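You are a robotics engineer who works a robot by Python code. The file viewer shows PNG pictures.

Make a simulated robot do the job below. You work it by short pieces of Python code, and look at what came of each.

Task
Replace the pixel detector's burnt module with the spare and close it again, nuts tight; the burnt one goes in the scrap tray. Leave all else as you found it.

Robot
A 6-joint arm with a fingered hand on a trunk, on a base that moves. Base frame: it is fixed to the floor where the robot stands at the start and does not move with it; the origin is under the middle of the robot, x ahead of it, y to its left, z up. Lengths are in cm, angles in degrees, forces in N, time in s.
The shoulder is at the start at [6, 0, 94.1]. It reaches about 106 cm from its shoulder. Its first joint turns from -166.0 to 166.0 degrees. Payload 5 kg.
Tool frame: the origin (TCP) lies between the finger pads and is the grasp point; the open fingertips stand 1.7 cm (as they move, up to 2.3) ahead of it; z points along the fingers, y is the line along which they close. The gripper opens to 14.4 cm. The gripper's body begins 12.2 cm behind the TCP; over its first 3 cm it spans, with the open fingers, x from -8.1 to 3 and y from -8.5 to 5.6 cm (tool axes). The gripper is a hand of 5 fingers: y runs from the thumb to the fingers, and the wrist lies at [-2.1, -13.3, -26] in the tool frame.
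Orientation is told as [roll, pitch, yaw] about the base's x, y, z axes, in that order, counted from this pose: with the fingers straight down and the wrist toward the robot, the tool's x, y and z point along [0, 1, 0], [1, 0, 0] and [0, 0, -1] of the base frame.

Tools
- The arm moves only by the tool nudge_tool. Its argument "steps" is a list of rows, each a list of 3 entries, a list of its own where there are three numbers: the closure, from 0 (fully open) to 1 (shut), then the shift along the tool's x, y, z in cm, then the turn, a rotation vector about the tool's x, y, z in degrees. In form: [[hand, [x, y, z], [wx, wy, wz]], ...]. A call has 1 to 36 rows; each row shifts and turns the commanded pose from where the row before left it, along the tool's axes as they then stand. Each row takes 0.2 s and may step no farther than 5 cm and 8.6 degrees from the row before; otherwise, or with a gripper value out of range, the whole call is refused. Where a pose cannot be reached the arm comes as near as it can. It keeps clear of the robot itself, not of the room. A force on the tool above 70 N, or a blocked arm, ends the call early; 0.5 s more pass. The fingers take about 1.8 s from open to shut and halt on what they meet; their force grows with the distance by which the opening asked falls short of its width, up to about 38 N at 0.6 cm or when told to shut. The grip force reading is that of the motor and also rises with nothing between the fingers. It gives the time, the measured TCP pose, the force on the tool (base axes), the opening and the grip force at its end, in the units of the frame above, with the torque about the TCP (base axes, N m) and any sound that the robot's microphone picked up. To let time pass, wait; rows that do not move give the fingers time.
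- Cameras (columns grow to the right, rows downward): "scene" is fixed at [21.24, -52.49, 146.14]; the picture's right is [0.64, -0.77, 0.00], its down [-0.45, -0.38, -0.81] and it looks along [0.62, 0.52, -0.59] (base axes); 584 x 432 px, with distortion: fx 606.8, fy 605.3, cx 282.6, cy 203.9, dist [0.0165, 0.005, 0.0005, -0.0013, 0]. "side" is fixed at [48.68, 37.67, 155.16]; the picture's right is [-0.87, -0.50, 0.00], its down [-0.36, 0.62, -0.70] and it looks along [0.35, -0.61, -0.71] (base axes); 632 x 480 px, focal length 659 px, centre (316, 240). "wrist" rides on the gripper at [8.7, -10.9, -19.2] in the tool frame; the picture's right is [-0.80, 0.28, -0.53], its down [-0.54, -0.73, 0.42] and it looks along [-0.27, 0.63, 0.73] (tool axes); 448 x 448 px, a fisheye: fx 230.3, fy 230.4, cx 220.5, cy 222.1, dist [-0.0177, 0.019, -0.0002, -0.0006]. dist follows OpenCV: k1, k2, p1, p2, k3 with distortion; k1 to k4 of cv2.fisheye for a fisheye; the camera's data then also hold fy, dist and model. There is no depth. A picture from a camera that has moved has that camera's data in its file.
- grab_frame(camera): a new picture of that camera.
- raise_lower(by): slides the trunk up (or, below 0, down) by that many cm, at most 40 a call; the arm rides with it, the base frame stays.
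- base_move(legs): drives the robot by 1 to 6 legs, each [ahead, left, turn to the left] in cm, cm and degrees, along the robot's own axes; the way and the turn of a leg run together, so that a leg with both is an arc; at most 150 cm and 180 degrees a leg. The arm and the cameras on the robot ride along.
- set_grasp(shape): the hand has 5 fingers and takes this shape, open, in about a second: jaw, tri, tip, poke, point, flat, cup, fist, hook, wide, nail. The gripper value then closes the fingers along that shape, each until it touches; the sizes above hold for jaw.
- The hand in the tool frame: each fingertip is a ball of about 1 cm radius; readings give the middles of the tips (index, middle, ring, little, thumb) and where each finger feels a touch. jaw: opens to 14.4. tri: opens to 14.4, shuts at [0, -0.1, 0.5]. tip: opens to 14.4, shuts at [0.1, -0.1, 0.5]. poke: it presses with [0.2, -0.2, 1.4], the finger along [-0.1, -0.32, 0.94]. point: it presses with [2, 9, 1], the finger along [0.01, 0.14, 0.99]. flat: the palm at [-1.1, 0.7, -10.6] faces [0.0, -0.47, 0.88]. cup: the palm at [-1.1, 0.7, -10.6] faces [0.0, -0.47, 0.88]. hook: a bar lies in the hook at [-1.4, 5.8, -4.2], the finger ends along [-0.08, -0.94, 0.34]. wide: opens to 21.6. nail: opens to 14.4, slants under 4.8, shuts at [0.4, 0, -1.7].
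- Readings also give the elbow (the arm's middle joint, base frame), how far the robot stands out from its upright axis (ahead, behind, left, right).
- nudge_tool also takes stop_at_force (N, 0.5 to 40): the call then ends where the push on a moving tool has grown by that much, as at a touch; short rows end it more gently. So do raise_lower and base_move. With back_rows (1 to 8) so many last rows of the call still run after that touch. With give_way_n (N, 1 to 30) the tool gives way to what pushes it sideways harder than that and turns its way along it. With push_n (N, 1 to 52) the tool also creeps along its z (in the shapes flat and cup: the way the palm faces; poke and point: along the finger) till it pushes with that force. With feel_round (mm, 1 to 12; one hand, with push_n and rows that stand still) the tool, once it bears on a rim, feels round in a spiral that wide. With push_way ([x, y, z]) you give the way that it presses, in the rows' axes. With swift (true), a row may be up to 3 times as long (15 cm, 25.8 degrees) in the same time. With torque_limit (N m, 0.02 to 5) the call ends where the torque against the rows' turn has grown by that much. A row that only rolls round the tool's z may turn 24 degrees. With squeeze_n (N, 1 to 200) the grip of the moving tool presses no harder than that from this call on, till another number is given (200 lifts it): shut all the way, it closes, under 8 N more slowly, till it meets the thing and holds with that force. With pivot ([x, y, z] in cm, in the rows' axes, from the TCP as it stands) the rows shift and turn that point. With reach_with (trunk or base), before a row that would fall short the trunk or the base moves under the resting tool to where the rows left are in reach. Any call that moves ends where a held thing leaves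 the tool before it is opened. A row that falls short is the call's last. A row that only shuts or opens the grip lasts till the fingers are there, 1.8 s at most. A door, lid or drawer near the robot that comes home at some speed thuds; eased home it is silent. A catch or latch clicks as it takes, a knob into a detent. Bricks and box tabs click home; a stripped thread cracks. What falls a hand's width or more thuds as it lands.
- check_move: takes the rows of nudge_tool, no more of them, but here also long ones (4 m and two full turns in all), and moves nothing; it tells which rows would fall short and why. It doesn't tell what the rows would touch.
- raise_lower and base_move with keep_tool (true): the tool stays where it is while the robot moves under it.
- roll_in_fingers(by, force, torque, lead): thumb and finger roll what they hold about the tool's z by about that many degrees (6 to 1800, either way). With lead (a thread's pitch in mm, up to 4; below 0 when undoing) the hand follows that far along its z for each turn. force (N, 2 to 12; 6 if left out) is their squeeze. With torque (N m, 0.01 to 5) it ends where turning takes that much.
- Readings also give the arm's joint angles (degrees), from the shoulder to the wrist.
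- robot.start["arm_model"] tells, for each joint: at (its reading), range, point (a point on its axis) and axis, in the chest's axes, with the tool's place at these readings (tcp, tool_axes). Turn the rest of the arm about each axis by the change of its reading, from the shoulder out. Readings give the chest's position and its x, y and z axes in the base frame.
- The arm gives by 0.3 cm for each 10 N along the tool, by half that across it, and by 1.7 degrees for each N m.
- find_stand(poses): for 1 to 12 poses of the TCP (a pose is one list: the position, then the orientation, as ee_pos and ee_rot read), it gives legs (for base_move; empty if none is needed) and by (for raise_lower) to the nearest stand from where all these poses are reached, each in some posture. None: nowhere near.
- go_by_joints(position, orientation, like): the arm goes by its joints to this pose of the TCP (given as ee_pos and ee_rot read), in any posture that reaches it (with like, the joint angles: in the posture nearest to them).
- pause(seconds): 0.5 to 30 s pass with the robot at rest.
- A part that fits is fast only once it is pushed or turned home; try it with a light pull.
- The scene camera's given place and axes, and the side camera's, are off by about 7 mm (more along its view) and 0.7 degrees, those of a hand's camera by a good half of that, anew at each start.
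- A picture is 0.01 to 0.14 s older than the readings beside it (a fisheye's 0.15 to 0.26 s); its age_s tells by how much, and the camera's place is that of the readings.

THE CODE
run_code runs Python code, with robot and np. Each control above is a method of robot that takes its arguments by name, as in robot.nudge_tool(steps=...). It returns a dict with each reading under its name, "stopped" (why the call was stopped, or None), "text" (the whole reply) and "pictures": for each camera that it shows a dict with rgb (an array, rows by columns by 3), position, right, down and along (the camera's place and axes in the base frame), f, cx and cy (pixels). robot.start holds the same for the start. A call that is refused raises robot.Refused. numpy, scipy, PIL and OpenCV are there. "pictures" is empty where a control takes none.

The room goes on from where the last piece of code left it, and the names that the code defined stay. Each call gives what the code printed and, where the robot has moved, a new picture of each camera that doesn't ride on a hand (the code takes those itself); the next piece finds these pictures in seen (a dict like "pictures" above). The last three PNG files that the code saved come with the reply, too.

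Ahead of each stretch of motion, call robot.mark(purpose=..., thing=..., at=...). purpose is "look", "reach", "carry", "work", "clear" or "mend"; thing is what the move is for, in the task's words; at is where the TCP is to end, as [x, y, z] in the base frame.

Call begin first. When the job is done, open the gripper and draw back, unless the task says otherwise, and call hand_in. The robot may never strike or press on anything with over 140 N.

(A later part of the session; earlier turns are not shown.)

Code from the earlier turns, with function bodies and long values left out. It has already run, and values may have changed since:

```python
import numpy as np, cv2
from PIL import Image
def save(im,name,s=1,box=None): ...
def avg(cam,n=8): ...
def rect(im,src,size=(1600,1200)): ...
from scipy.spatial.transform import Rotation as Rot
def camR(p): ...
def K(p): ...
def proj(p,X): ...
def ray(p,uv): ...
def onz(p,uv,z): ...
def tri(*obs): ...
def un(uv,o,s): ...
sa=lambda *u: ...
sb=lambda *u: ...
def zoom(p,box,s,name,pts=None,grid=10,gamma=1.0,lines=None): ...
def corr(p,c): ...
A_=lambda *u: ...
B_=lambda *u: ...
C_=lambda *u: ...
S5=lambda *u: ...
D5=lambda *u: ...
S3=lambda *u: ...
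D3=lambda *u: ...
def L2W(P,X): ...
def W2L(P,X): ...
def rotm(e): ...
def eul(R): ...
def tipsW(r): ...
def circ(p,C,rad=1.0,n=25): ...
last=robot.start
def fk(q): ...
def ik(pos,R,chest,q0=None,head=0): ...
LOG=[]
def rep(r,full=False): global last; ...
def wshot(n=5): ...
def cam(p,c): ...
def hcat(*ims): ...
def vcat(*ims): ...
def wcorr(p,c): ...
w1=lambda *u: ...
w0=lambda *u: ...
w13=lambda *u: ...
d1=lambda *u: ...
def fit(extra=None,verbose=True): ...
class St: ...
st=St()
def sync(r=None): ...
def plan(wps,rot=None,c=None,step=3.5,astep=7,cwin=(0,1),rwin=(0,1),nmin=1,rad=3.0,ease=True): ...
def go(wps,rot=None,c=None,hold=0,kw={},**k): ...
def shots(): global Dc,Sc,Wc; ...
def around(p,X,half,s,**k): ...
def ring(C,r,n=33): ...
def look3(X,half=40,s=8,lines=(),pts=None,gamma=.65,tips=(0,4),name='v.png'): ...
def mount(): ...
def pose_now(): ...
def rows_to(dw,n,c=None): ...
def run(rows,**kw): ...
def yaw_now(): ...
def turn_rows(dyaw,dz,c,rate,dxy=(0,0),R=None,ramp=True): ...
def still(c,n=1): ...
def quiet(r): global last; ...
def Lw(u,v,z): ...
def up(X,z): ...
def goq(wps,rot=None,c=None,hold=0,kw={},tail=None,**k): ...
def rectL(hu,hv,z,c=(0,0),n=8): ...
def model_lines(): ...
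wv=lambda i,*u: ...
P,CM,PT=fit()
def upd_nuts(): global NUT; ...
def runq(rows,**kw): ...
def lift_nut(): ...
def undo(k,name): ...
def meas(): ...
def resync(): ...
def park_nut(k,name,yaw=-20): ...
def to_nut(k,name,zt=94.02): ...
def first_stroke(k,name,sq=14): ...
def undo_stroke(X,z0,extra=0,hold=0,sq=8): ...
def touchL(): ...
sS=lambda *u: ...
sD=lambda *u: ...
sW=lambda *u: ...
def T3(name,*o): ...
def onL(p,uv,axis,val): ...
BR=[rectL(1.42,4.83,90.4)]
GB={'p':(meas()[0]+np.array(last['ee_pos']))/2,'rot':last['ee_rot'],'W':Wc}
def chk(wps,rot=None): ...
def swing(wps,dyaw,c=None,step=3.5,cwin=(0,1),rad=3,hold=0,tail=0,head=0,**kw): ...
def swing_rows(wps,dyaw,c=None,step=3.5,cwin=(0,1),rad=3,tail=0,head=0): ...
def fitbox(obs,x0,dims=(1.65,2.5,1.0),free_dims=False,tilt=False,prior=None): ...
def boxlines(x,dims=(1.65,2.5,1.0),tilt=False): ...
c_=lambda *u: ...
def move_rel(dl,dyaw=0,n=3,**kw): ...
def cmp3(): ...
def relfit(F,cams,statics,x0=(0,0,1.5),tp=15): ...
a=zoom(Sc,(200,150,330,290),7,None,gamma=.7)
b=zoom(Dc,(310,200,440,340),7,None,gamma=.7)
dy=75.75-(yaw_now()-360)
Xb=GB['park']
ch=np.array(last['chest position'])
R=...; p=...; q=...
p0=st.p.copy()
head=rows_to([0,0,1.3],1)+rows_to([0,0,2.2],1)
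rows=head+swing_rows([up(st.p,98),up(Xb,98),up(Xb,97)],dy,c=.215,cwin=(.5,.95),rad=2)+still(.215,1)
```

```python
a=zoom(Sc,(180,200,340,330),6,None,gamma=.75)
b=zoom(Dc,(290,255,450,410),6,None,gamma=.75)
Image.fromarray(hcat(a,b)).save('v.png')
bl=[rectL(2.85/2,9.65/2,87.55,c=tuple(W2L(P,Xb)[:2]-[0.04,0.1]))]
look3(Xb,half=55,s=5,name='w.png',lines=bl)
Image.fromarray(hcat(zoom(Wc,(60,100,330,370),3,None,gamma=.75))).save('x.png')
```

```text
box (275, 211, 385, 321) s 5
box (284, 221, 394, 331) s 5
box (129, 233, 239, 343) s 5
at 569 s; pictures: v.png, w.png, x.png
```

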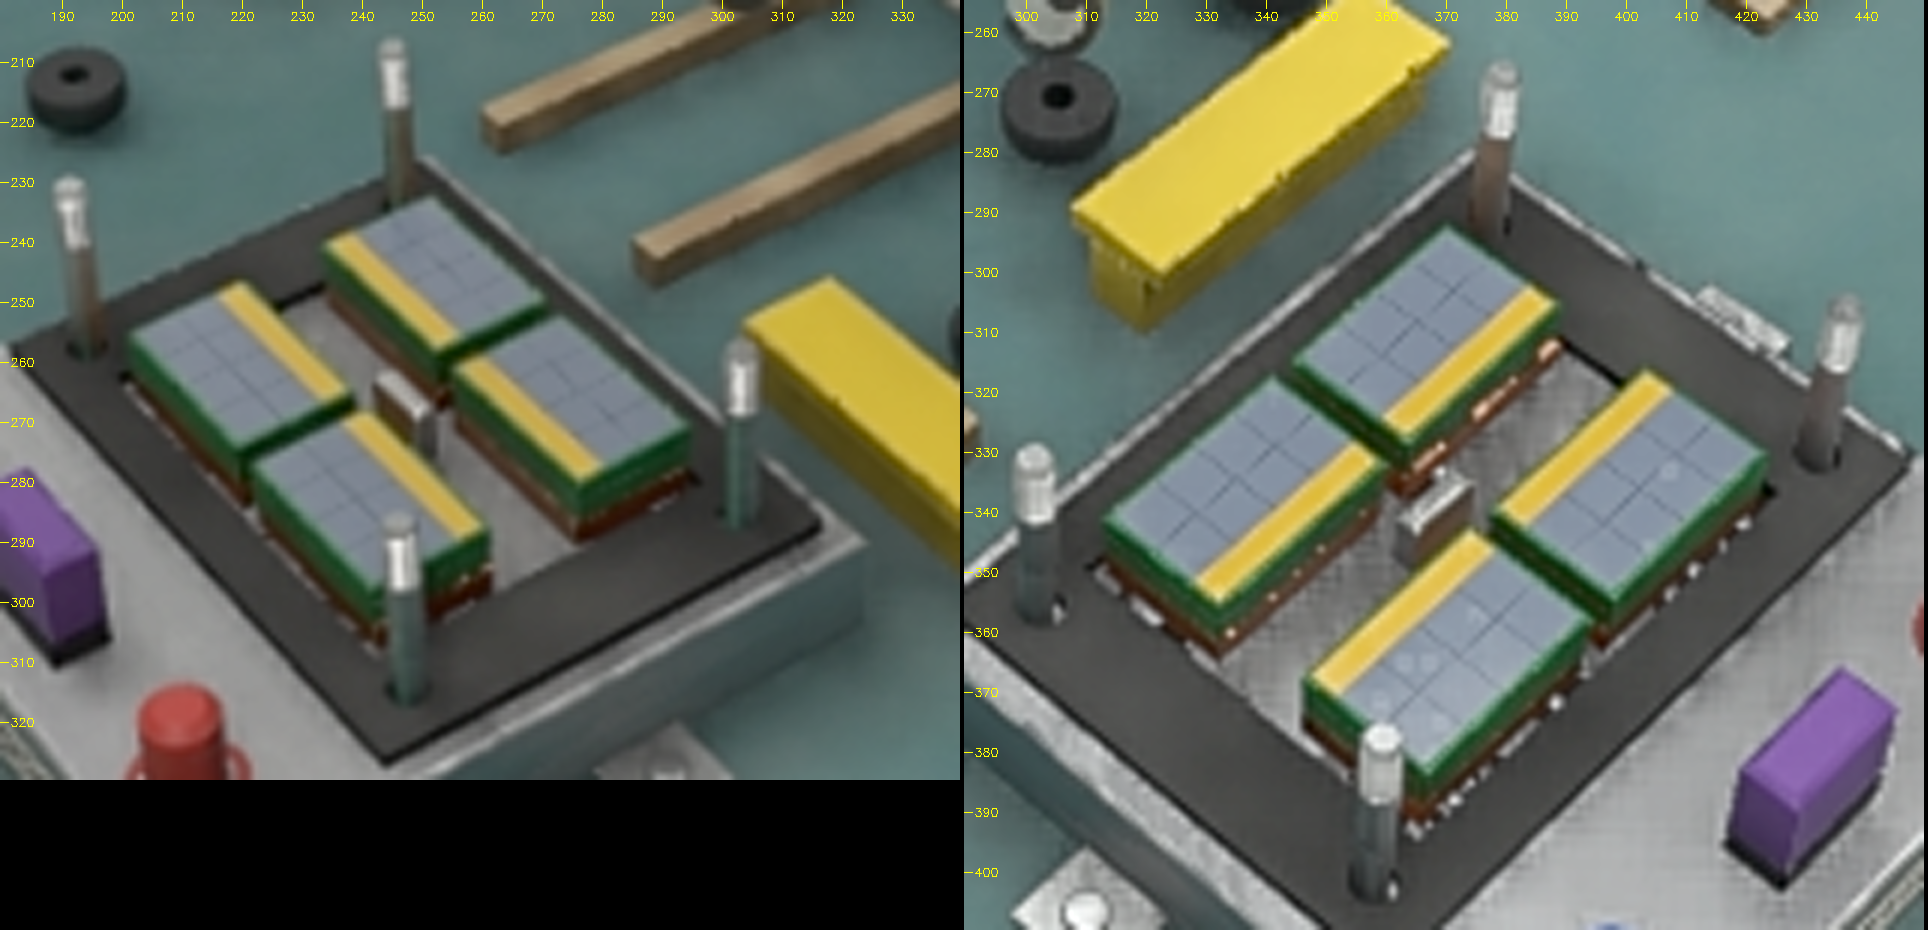

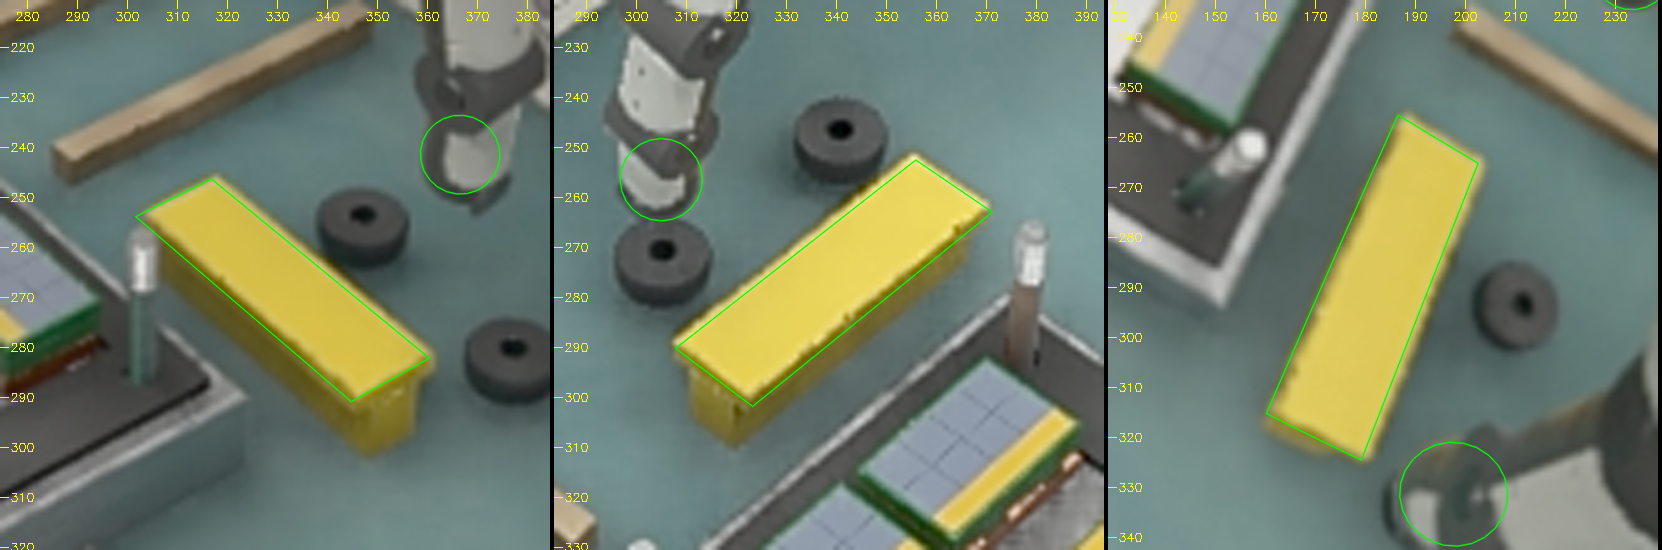

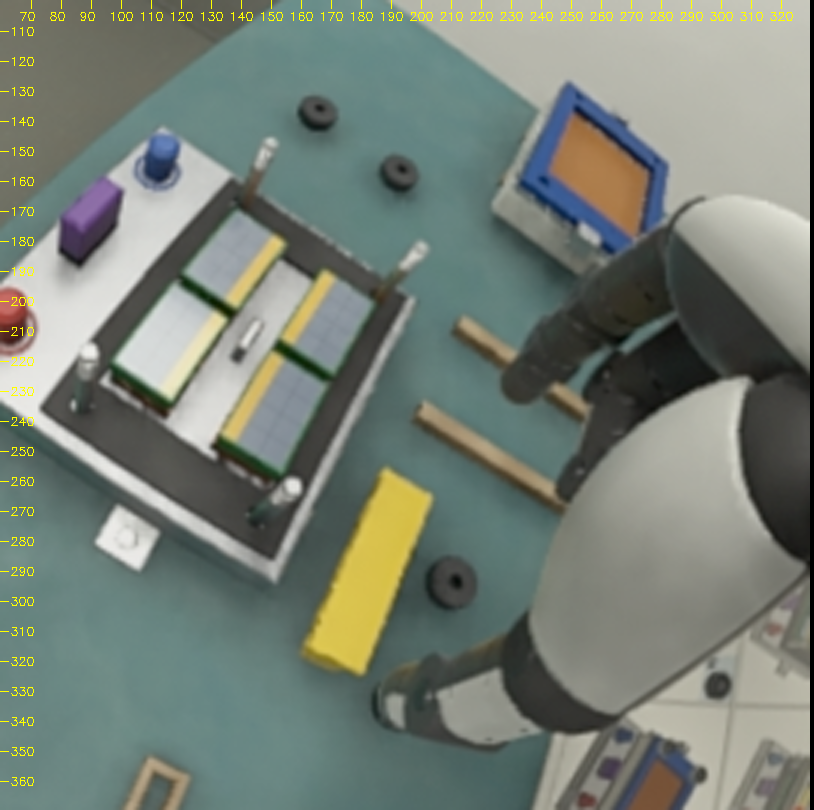

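```python
r=robot.raise_lower(by=-8);quiet(r);print(r['stopped'],r['force'],r['ee_pos'])
p=resync();print(p,eul(st.R))
st.R=st.R
r=goq([Xb],rot=[0,0,75.75],step=.6,kw=dict(stop_at_force=4))
print(meas())
shots()
look3(Xb,half=55,s=5,name='w.png',lines=bl)
a=zoom(Wc,(130,190,290,350),6,None,gamma=.75);b=zoom(GB['Wpark'],(130,190,290,350),6,None,gamma=.75)
Image.fromarray(hcat(a,b)).save('v.png')
```

```text
None [0.7, -0.3, 0.6] [75.03, -15.21, 89.16]
[ 75.11 -15.2   89.24] [ 0.41 -0.08 75.42]
t 571.8 p [75.22, -15.14, 87.62] [-0.1, 0.2, 75.9] F [-0.4, 0.1, 0.2] T [-0.03, 0.04, -0.01] op 11.13 g 0.1 touch None [] 
(array([ 75.31, -15.16,  87.57]), array([ 0.17,  0.07, 76.01]))
box (275, 211, 385, 321) s 5
box (284, 221, 394, 331) s 5
box (165, 216, 275, 326) s 5
at 572 s; pictures: scene, side, w.png, v.png
```

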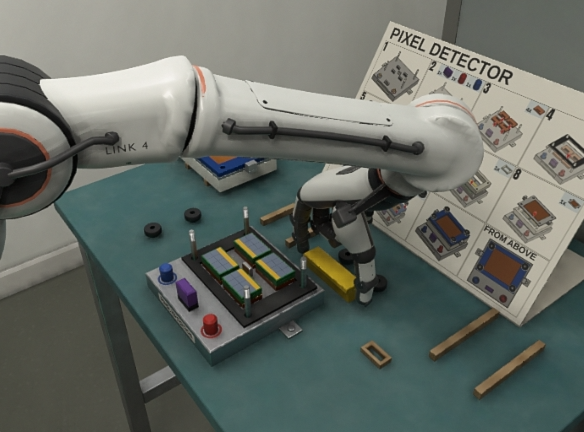

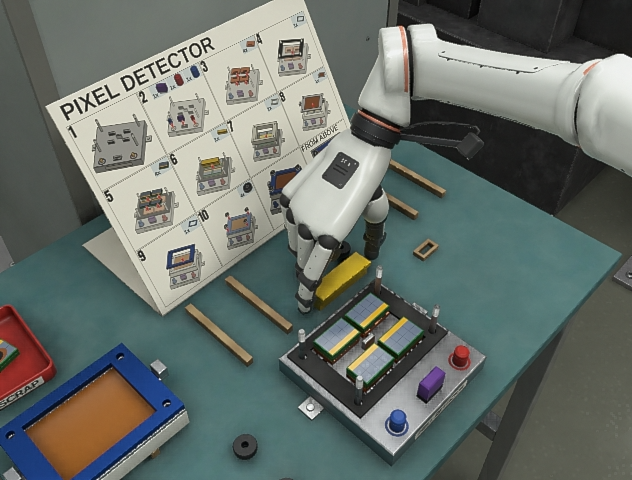

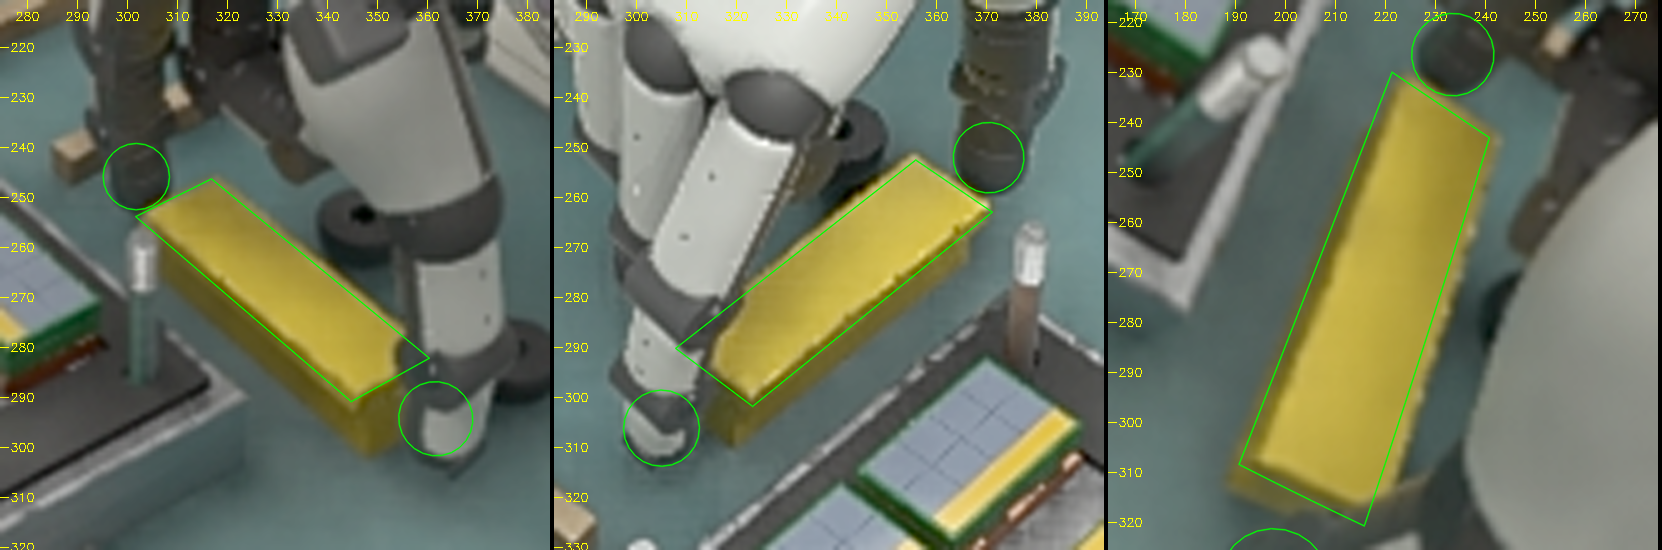

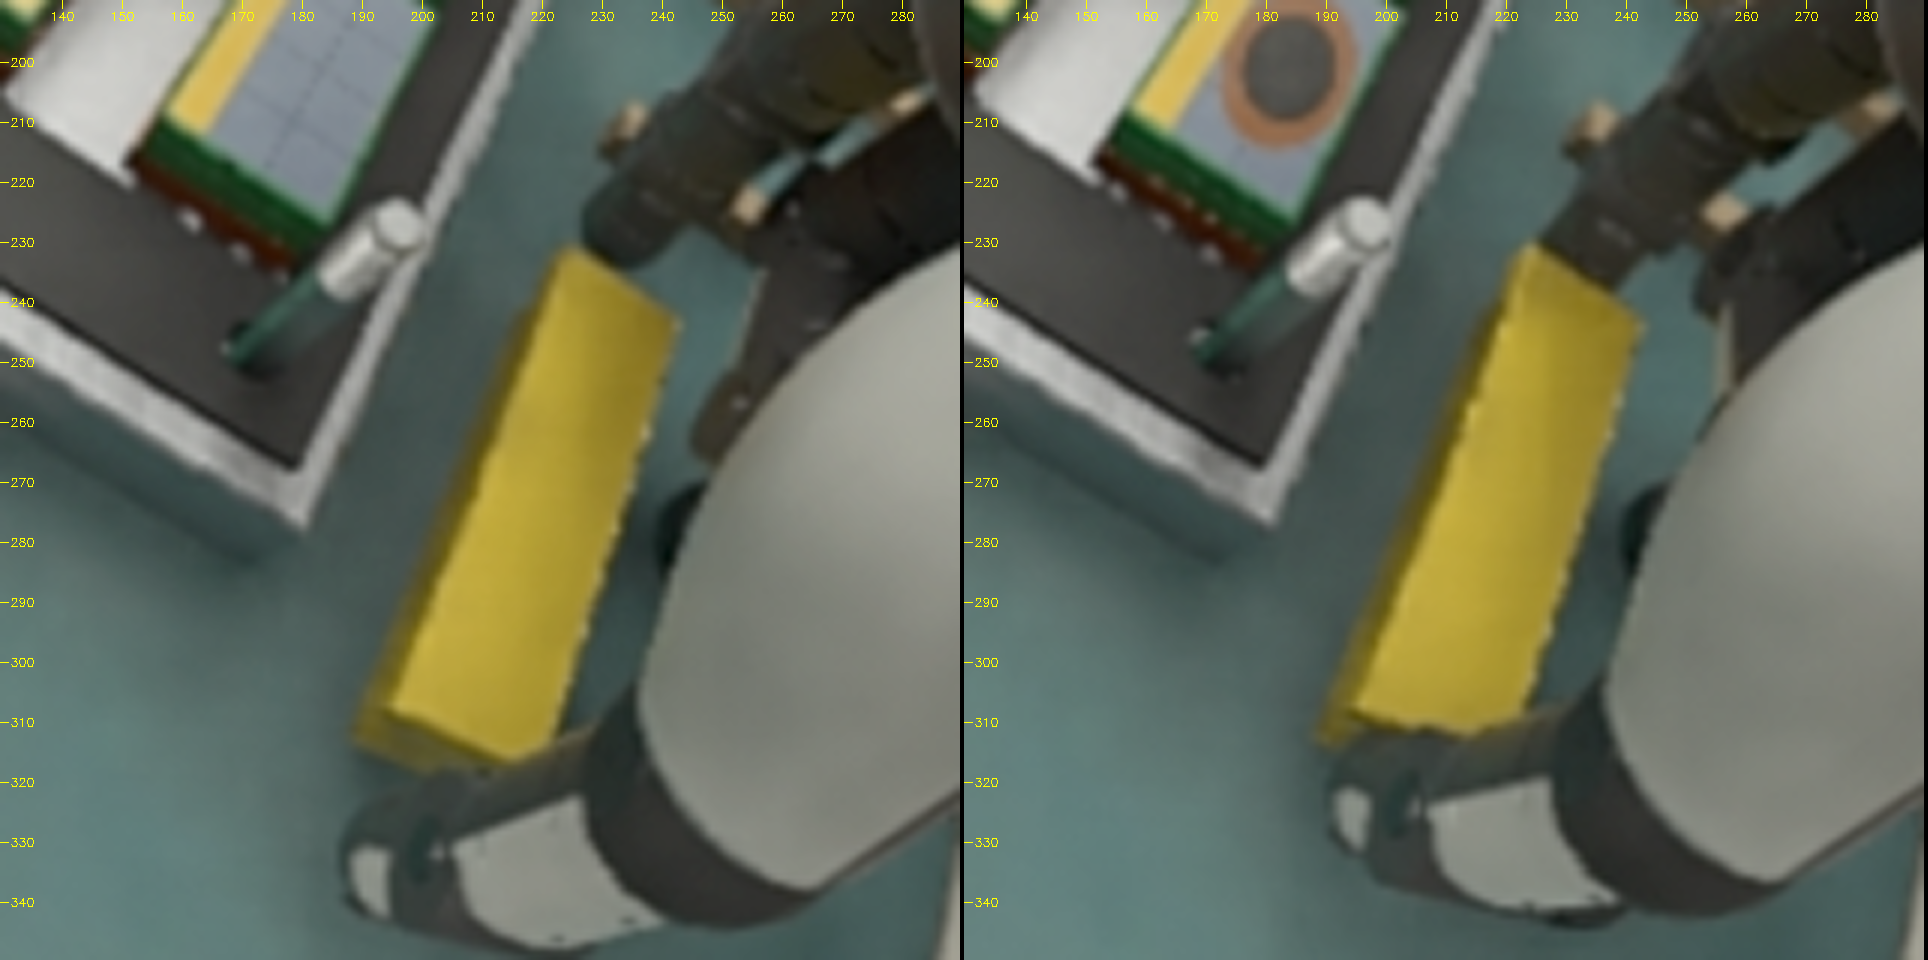

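```python
r=runq(still(1),squeeze_n=20);print(last['fingertips'],meas())
robot.mark(purpose='carry',thing='the yellow bridge',at=[float(v) for v in GB['p']])
resync();st.R=rotm([0,0,75.75]) if False else st.R
Xs=GB['p']
goq([up(st.p,97.3),up(Xs,97.3),up(Xs,92.75)],rot=[0,0,75.75],step=2.8,rad=2,hold=1)
p,e=meas();print(p,e,W2L(P,p))
shots()
def brl(z,c=(0,0)): return [rectL(2.85/2,9.65/2,z,c=c)]
look3(Lw(0,0,90.5),half=55,s=5,name='w.png',lines=brl(p[2]-.1))
a=zoom(Wc,(150,190,310,350),6,None,gamma=.75);b=zoom(GB['W'],(150,190,310,350),6,None,gamma=.75)
Image.fromarray(hcat(a,b)).save('v.png')
```

```text
t 573.3 p [75.18, -15.15, 87.61] [-0.1, 0.2, 75.9] F [-0.2, 0.14, -0.1] T [0.0, -0.02, 0.0] op 8.9 g 20.1 touch [[0.01, 4.98, 0.59], None, None, None, [0.0, -4.6, 0.43]] [] 
[[-0.01, 5.6, 0.65], [-1.19, -0.47, -7.47], [-3.44, -1.0, -8.49], [-5.08, -1.0, -9.37], [0.01, -5.46, 0.38]] (array([ 75.28, -15.18,  87.57]), array([ 0.13,  0.09, 76.  ]))
t 576.2 p [66.58, -6.84, 93.02] [-0.3, -0.4, 76.0] F [-0.3, -0.3, -0.5] T [0.03, -0.01, -0.01] op 8.83 g 19.6 touch [[-0.01, 4.97, 0.68], None, None, None, [0.01, -4.6, 0.36]] [] 
[66.76 -6.95 92.93] [-0.08 -0.3  75.82] [ 0.08  0.02 92.93]
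box (191, 203, 301, 313) s 5
box (314, 276, 424, 386) s 5
box (154, 222, 264, 332) s 5
at 576 s; pictures: scene, side, w.png, v.png
```

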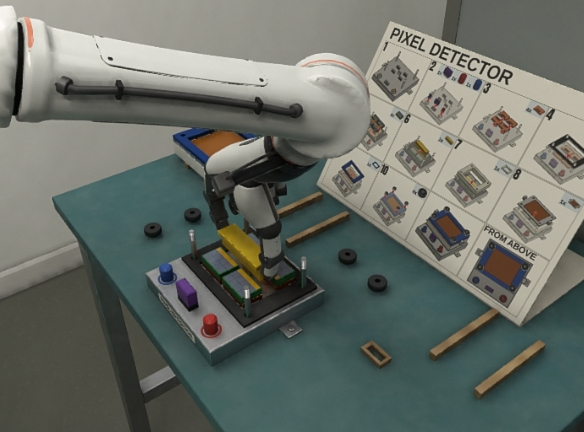

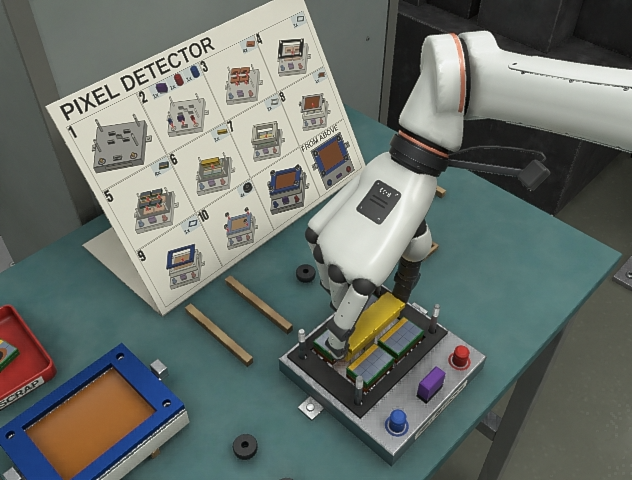

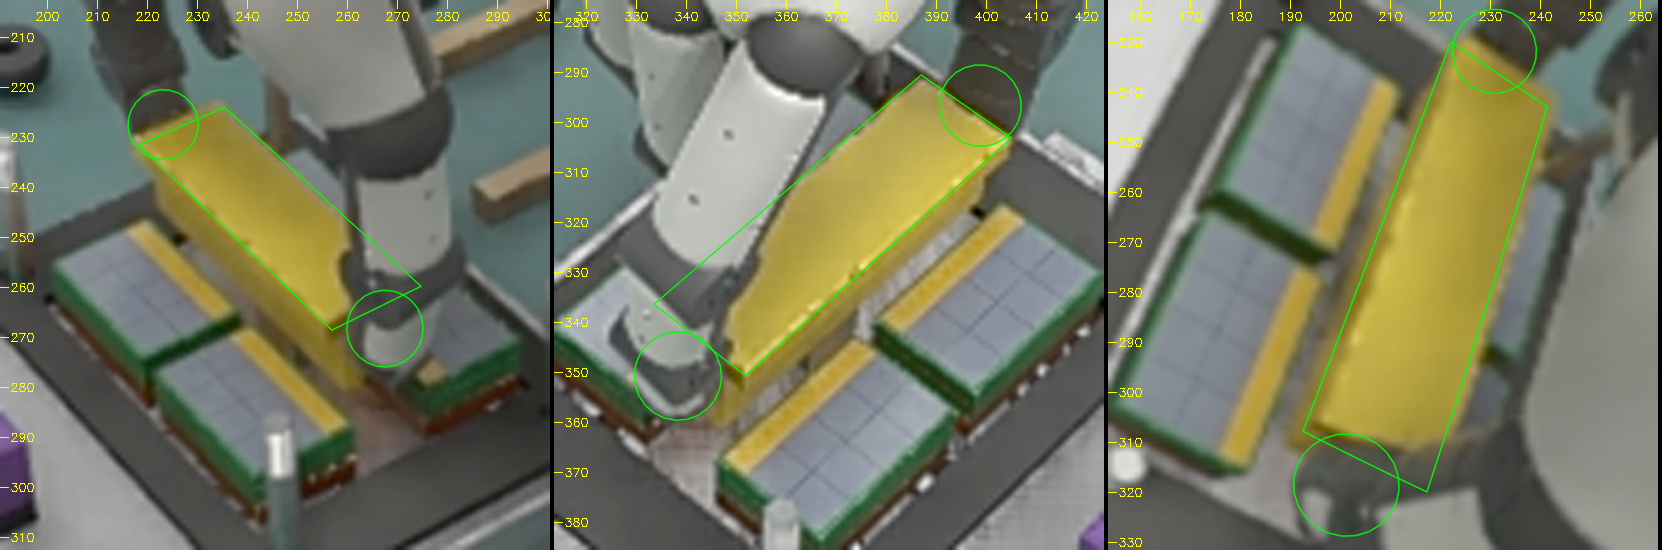

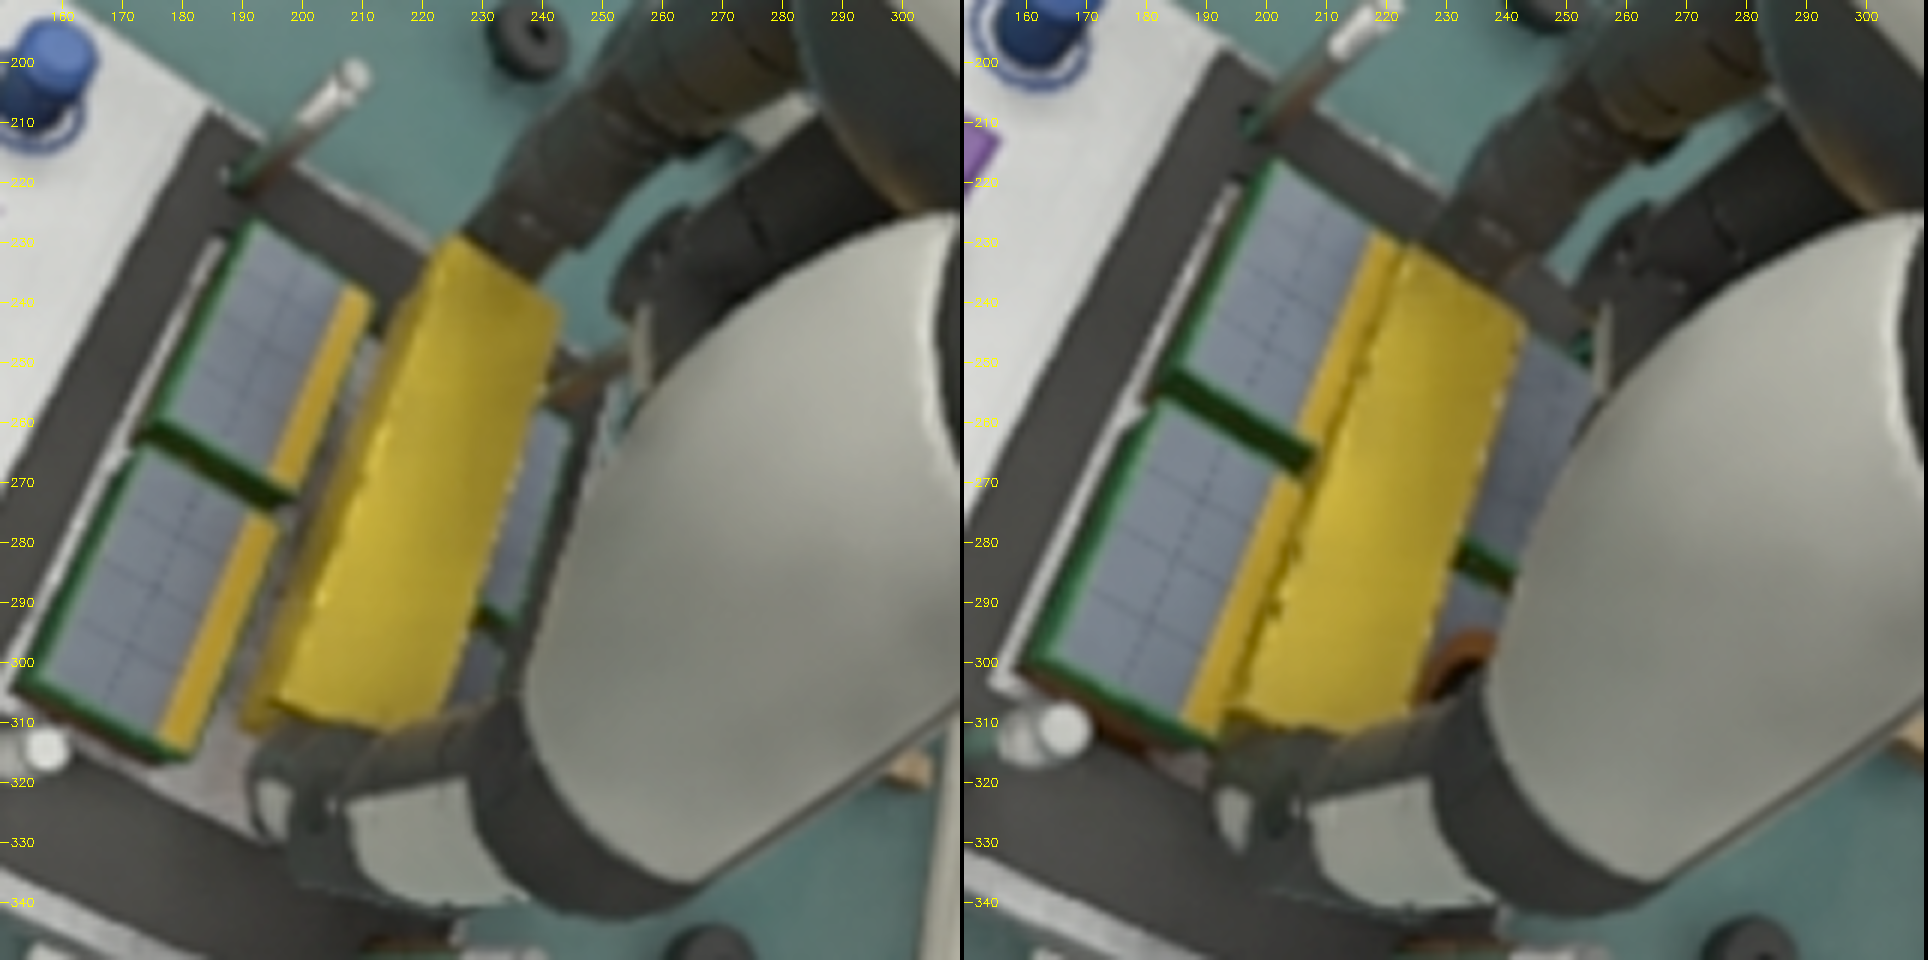

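```python
resync();st.R=rotm([0,0,75.8])
d=Lw(0.05,-0.02,90.5)-st.p;print(d)
r=runq(rows_to([d[0],d[1],-.9],2)+rows_to([0,0,d[2]+.9],8),stop_at_force=4)
p,e=meas();print(p,e,W2L(P,p))
shots()
look3(Lw(0,0,90.5),half=55,s=5,name='w.png',lines=brl(p[2]-.1))
a=zoom(Wc,(150,190,310,350),6,None,gamma=.75);b=zoom(GB['W'],(150,190,310,350),6,None,gamma=.75)
Image.fromarray(hcat(a,b)).save('v.png')
```

```text
[-0.04 -0.03 -2.43]
t 577.6 p [66.51, -6.73, 91.99] [-0.3, -0.2, 76.0] F [-0.7, 0.1, -0.5] T [-0.01, 0.02, 0.03] op 8.81 g 19.9 touch [[0.02, 5.01, 0.57], None, None, None, [-0.02, -4.65, 0.42]] [] stopped in row 4: the force on the tool changed by as much as was aske
[66.56 -6.72 91.86] [-0.07 -0.28 76.06] [-0.18  0.19 91.86]
box (191, 203, 301, 313) s 5
box (314, 276, 424, 386) s 5
box (160, 222, 270, 332) s 5
at 578 s; pictures: scene, side, w.png, v.png
```

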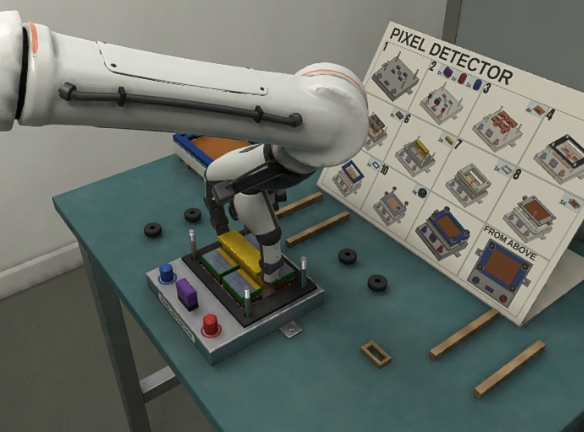

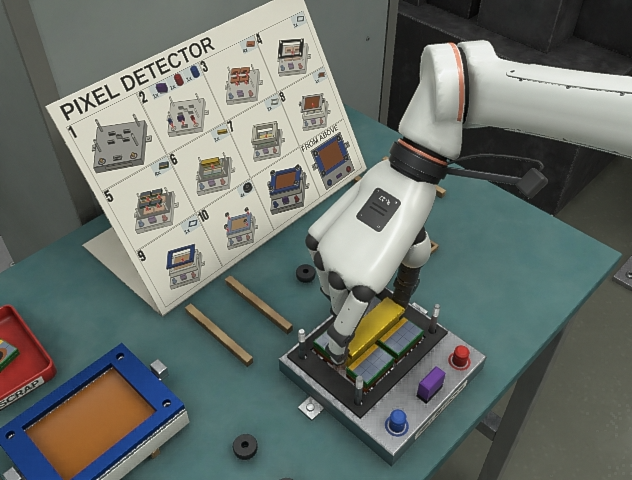

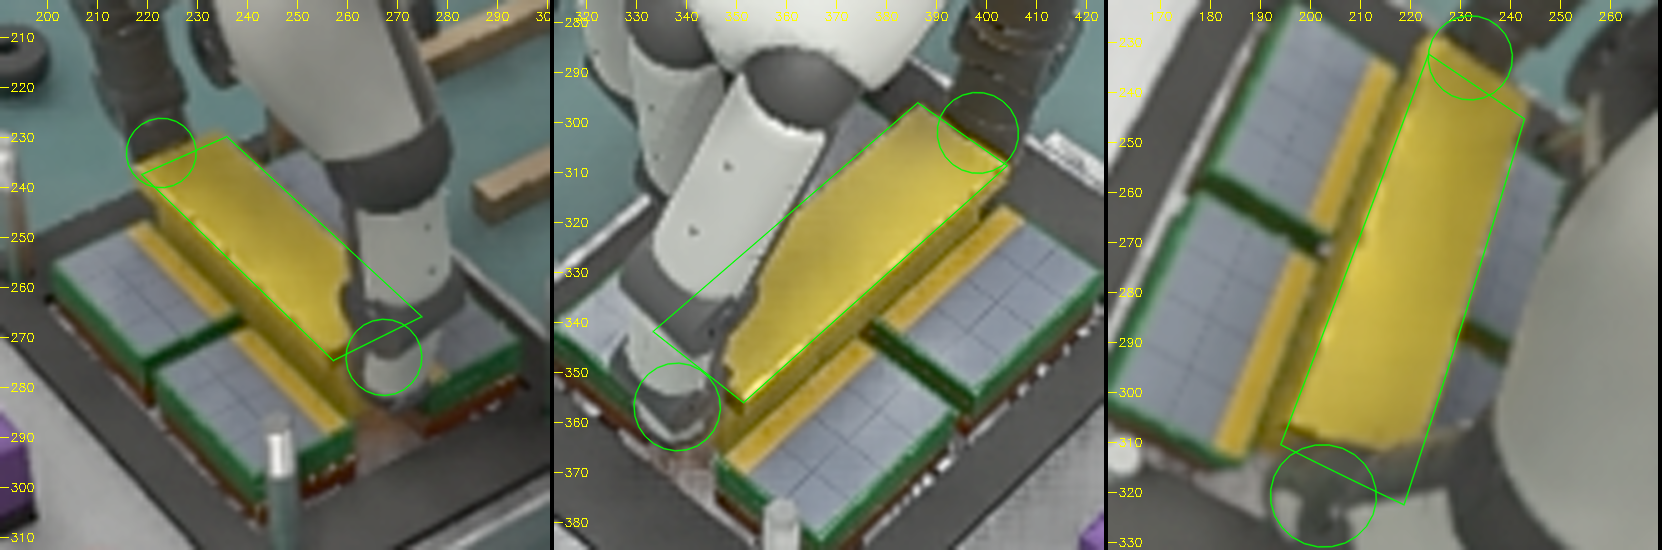

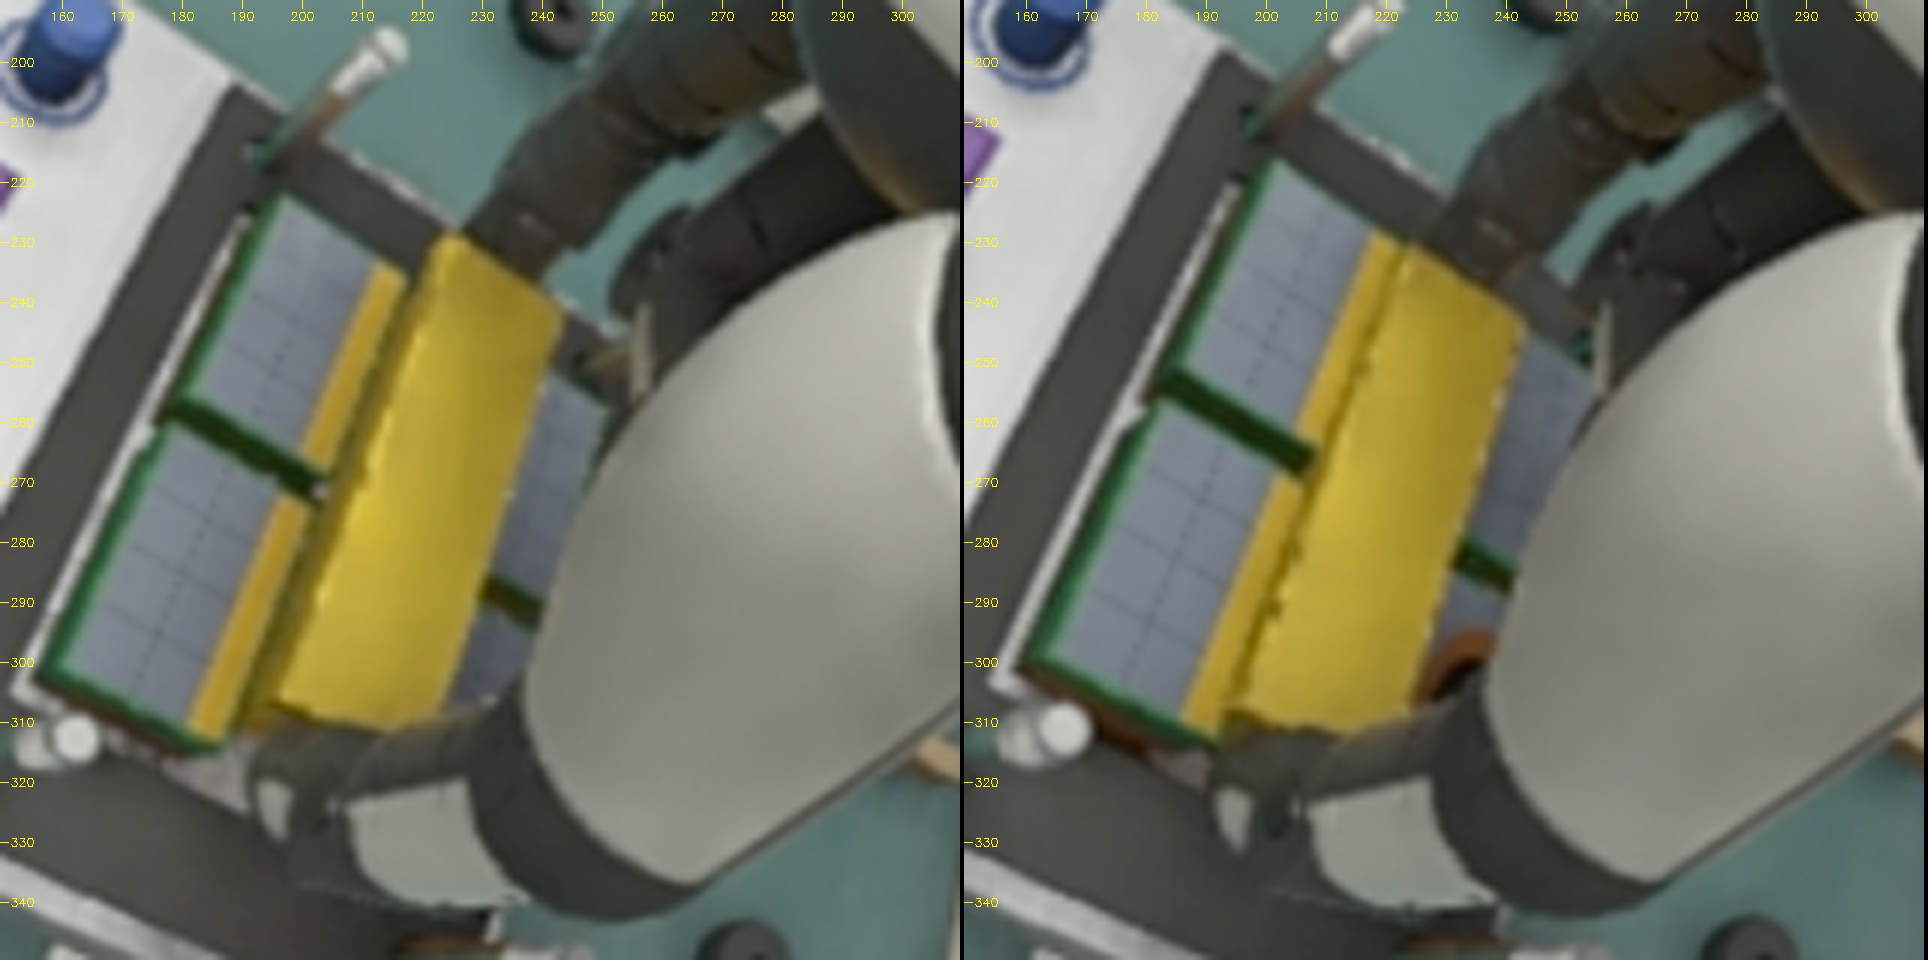

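```python
r=move_rel([.22,-.24,0],n=2,stop_at_force=5)
p,e=meas();print(p,e,W2L(P,p))
shots()
look3(Lw(0,0,90.5),half=55,s=5,name='w.png',lines=brl(p[2]-.1))
```

```text
t 578.6 p [66.84, -6.99, 91.98] [-0.2, -0.3, 75.9] F [0.8, 1.3, 0.4] T [0.03, 0.0, -0.01] op 8.8 g 20.3 touch [[-0.02, 4.89, 0.58], None, None, None, [0.05, -4.68, 0.37]] [] 
[66.74 -7.21 92.  ] [-0.15 -0.34 75.94] [ 0.12 -0.24 92.  ]
box (191, 203, 301, 313) s 5
box (314, 276, 424, 386) s 5
box (158, 218, 268, 328) s 5
at 579 s; pictures: scene, side, w.png
```

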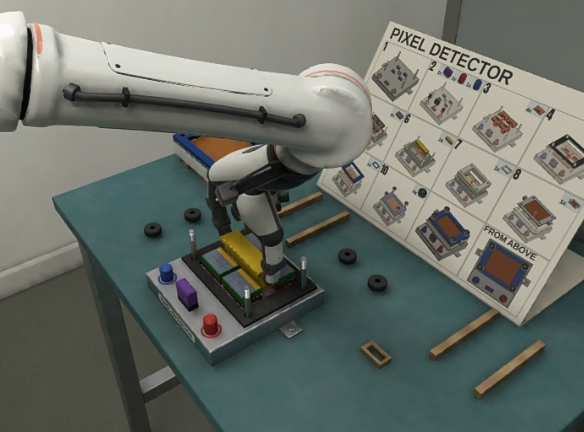

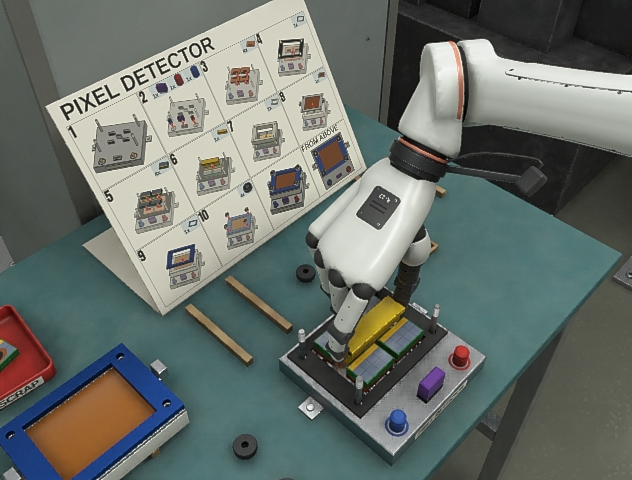

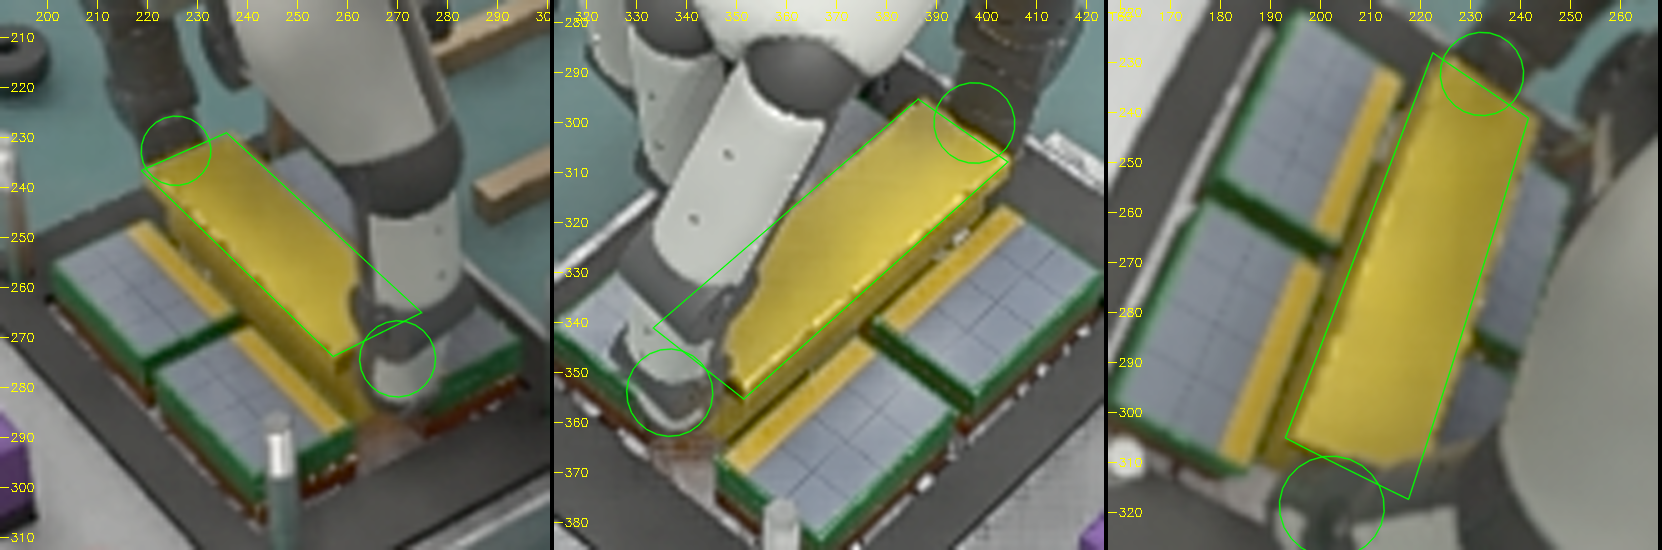

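```python
r=runq(rows_to([0,0,-1.5],8),stop_at_force=7)
p,e=meas();print(p,e,W2L(P,p));print(last['text'])
shots()
look3(Lw(0,0,90.5),half=55,s=5,name='w.png',lines=brl(p[2]-.1))
a=zoom(Wc,(150,190,310,350),6,None,gamma=.75);b=zoom(GB['W'],(150,190,310,350),6,None,gamma=.75)
Image.fromarray(hcat(a,b)).save('v.png')
```

```text
t 580.5 p [66.67, -7.18, 90.55] [-0.2, -0.4, 76.0] F [-0.4, 1.5, 2.0] T [0.04, -0.02, -0.01] op 8.76 g 20.5 touch [[-0.09, 5.07, 0.57], None, None, None, [0.03, -4.63, 0.41]] [] 
[66.85 -7.12 90.45] [-0.08 -0.39 75.98] [ 0.21 -0.13 90.45]
clock: 580.5
ee_pos: [66.67, -7.18, 90.55]
ee_rot: [-0.2, -0.4, 76.0]
force: [-0.4, 1.5, 2.0]
torque: [0.04, -0.02, -0.01]
opening: 8.76
grip_force: 20.5
shape: tip
fingertips: [[0.0, 5.72, 0.64], [-1.16, -0.33, -8.36], [-3.49, -0.64, -9.29], [-5.34, -0.81, -10.03], [0.01, -5.38, 0.43]]
touch: [[-0.09, 5.07, 0.57], -, -, -, [0.03, -4.63, 0.41]]
joint angles: [25.0, 8.9, 0.0, 103.4, 9.4, 94.0, -140.7]
elbow: [29.65, -4.12, 128.18]
joints allow a turn about the tool's z of: [70.0, -30.0]
trunk travel left (down, up): [-35.0, 24.0]
robot x, y, heading: [15.19, 0.04, -0.1]
stands out: [60.9, 31.9, 31.9, 31.9]
chest position: [15.13, -0.04, 94.04]
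chest axes: [[1.0, -0.0016, -0.0007], [0.0016, 1.0, -0.0002], [0.0007, 0.0001, 1.0]]
box (191, 203, 301, 313) s 5
box (314, 276, 424, 386) s 5
box (165, 215, 275, 325) s 5
at 580 s; pictures: scene, side, w.png, v.png
```

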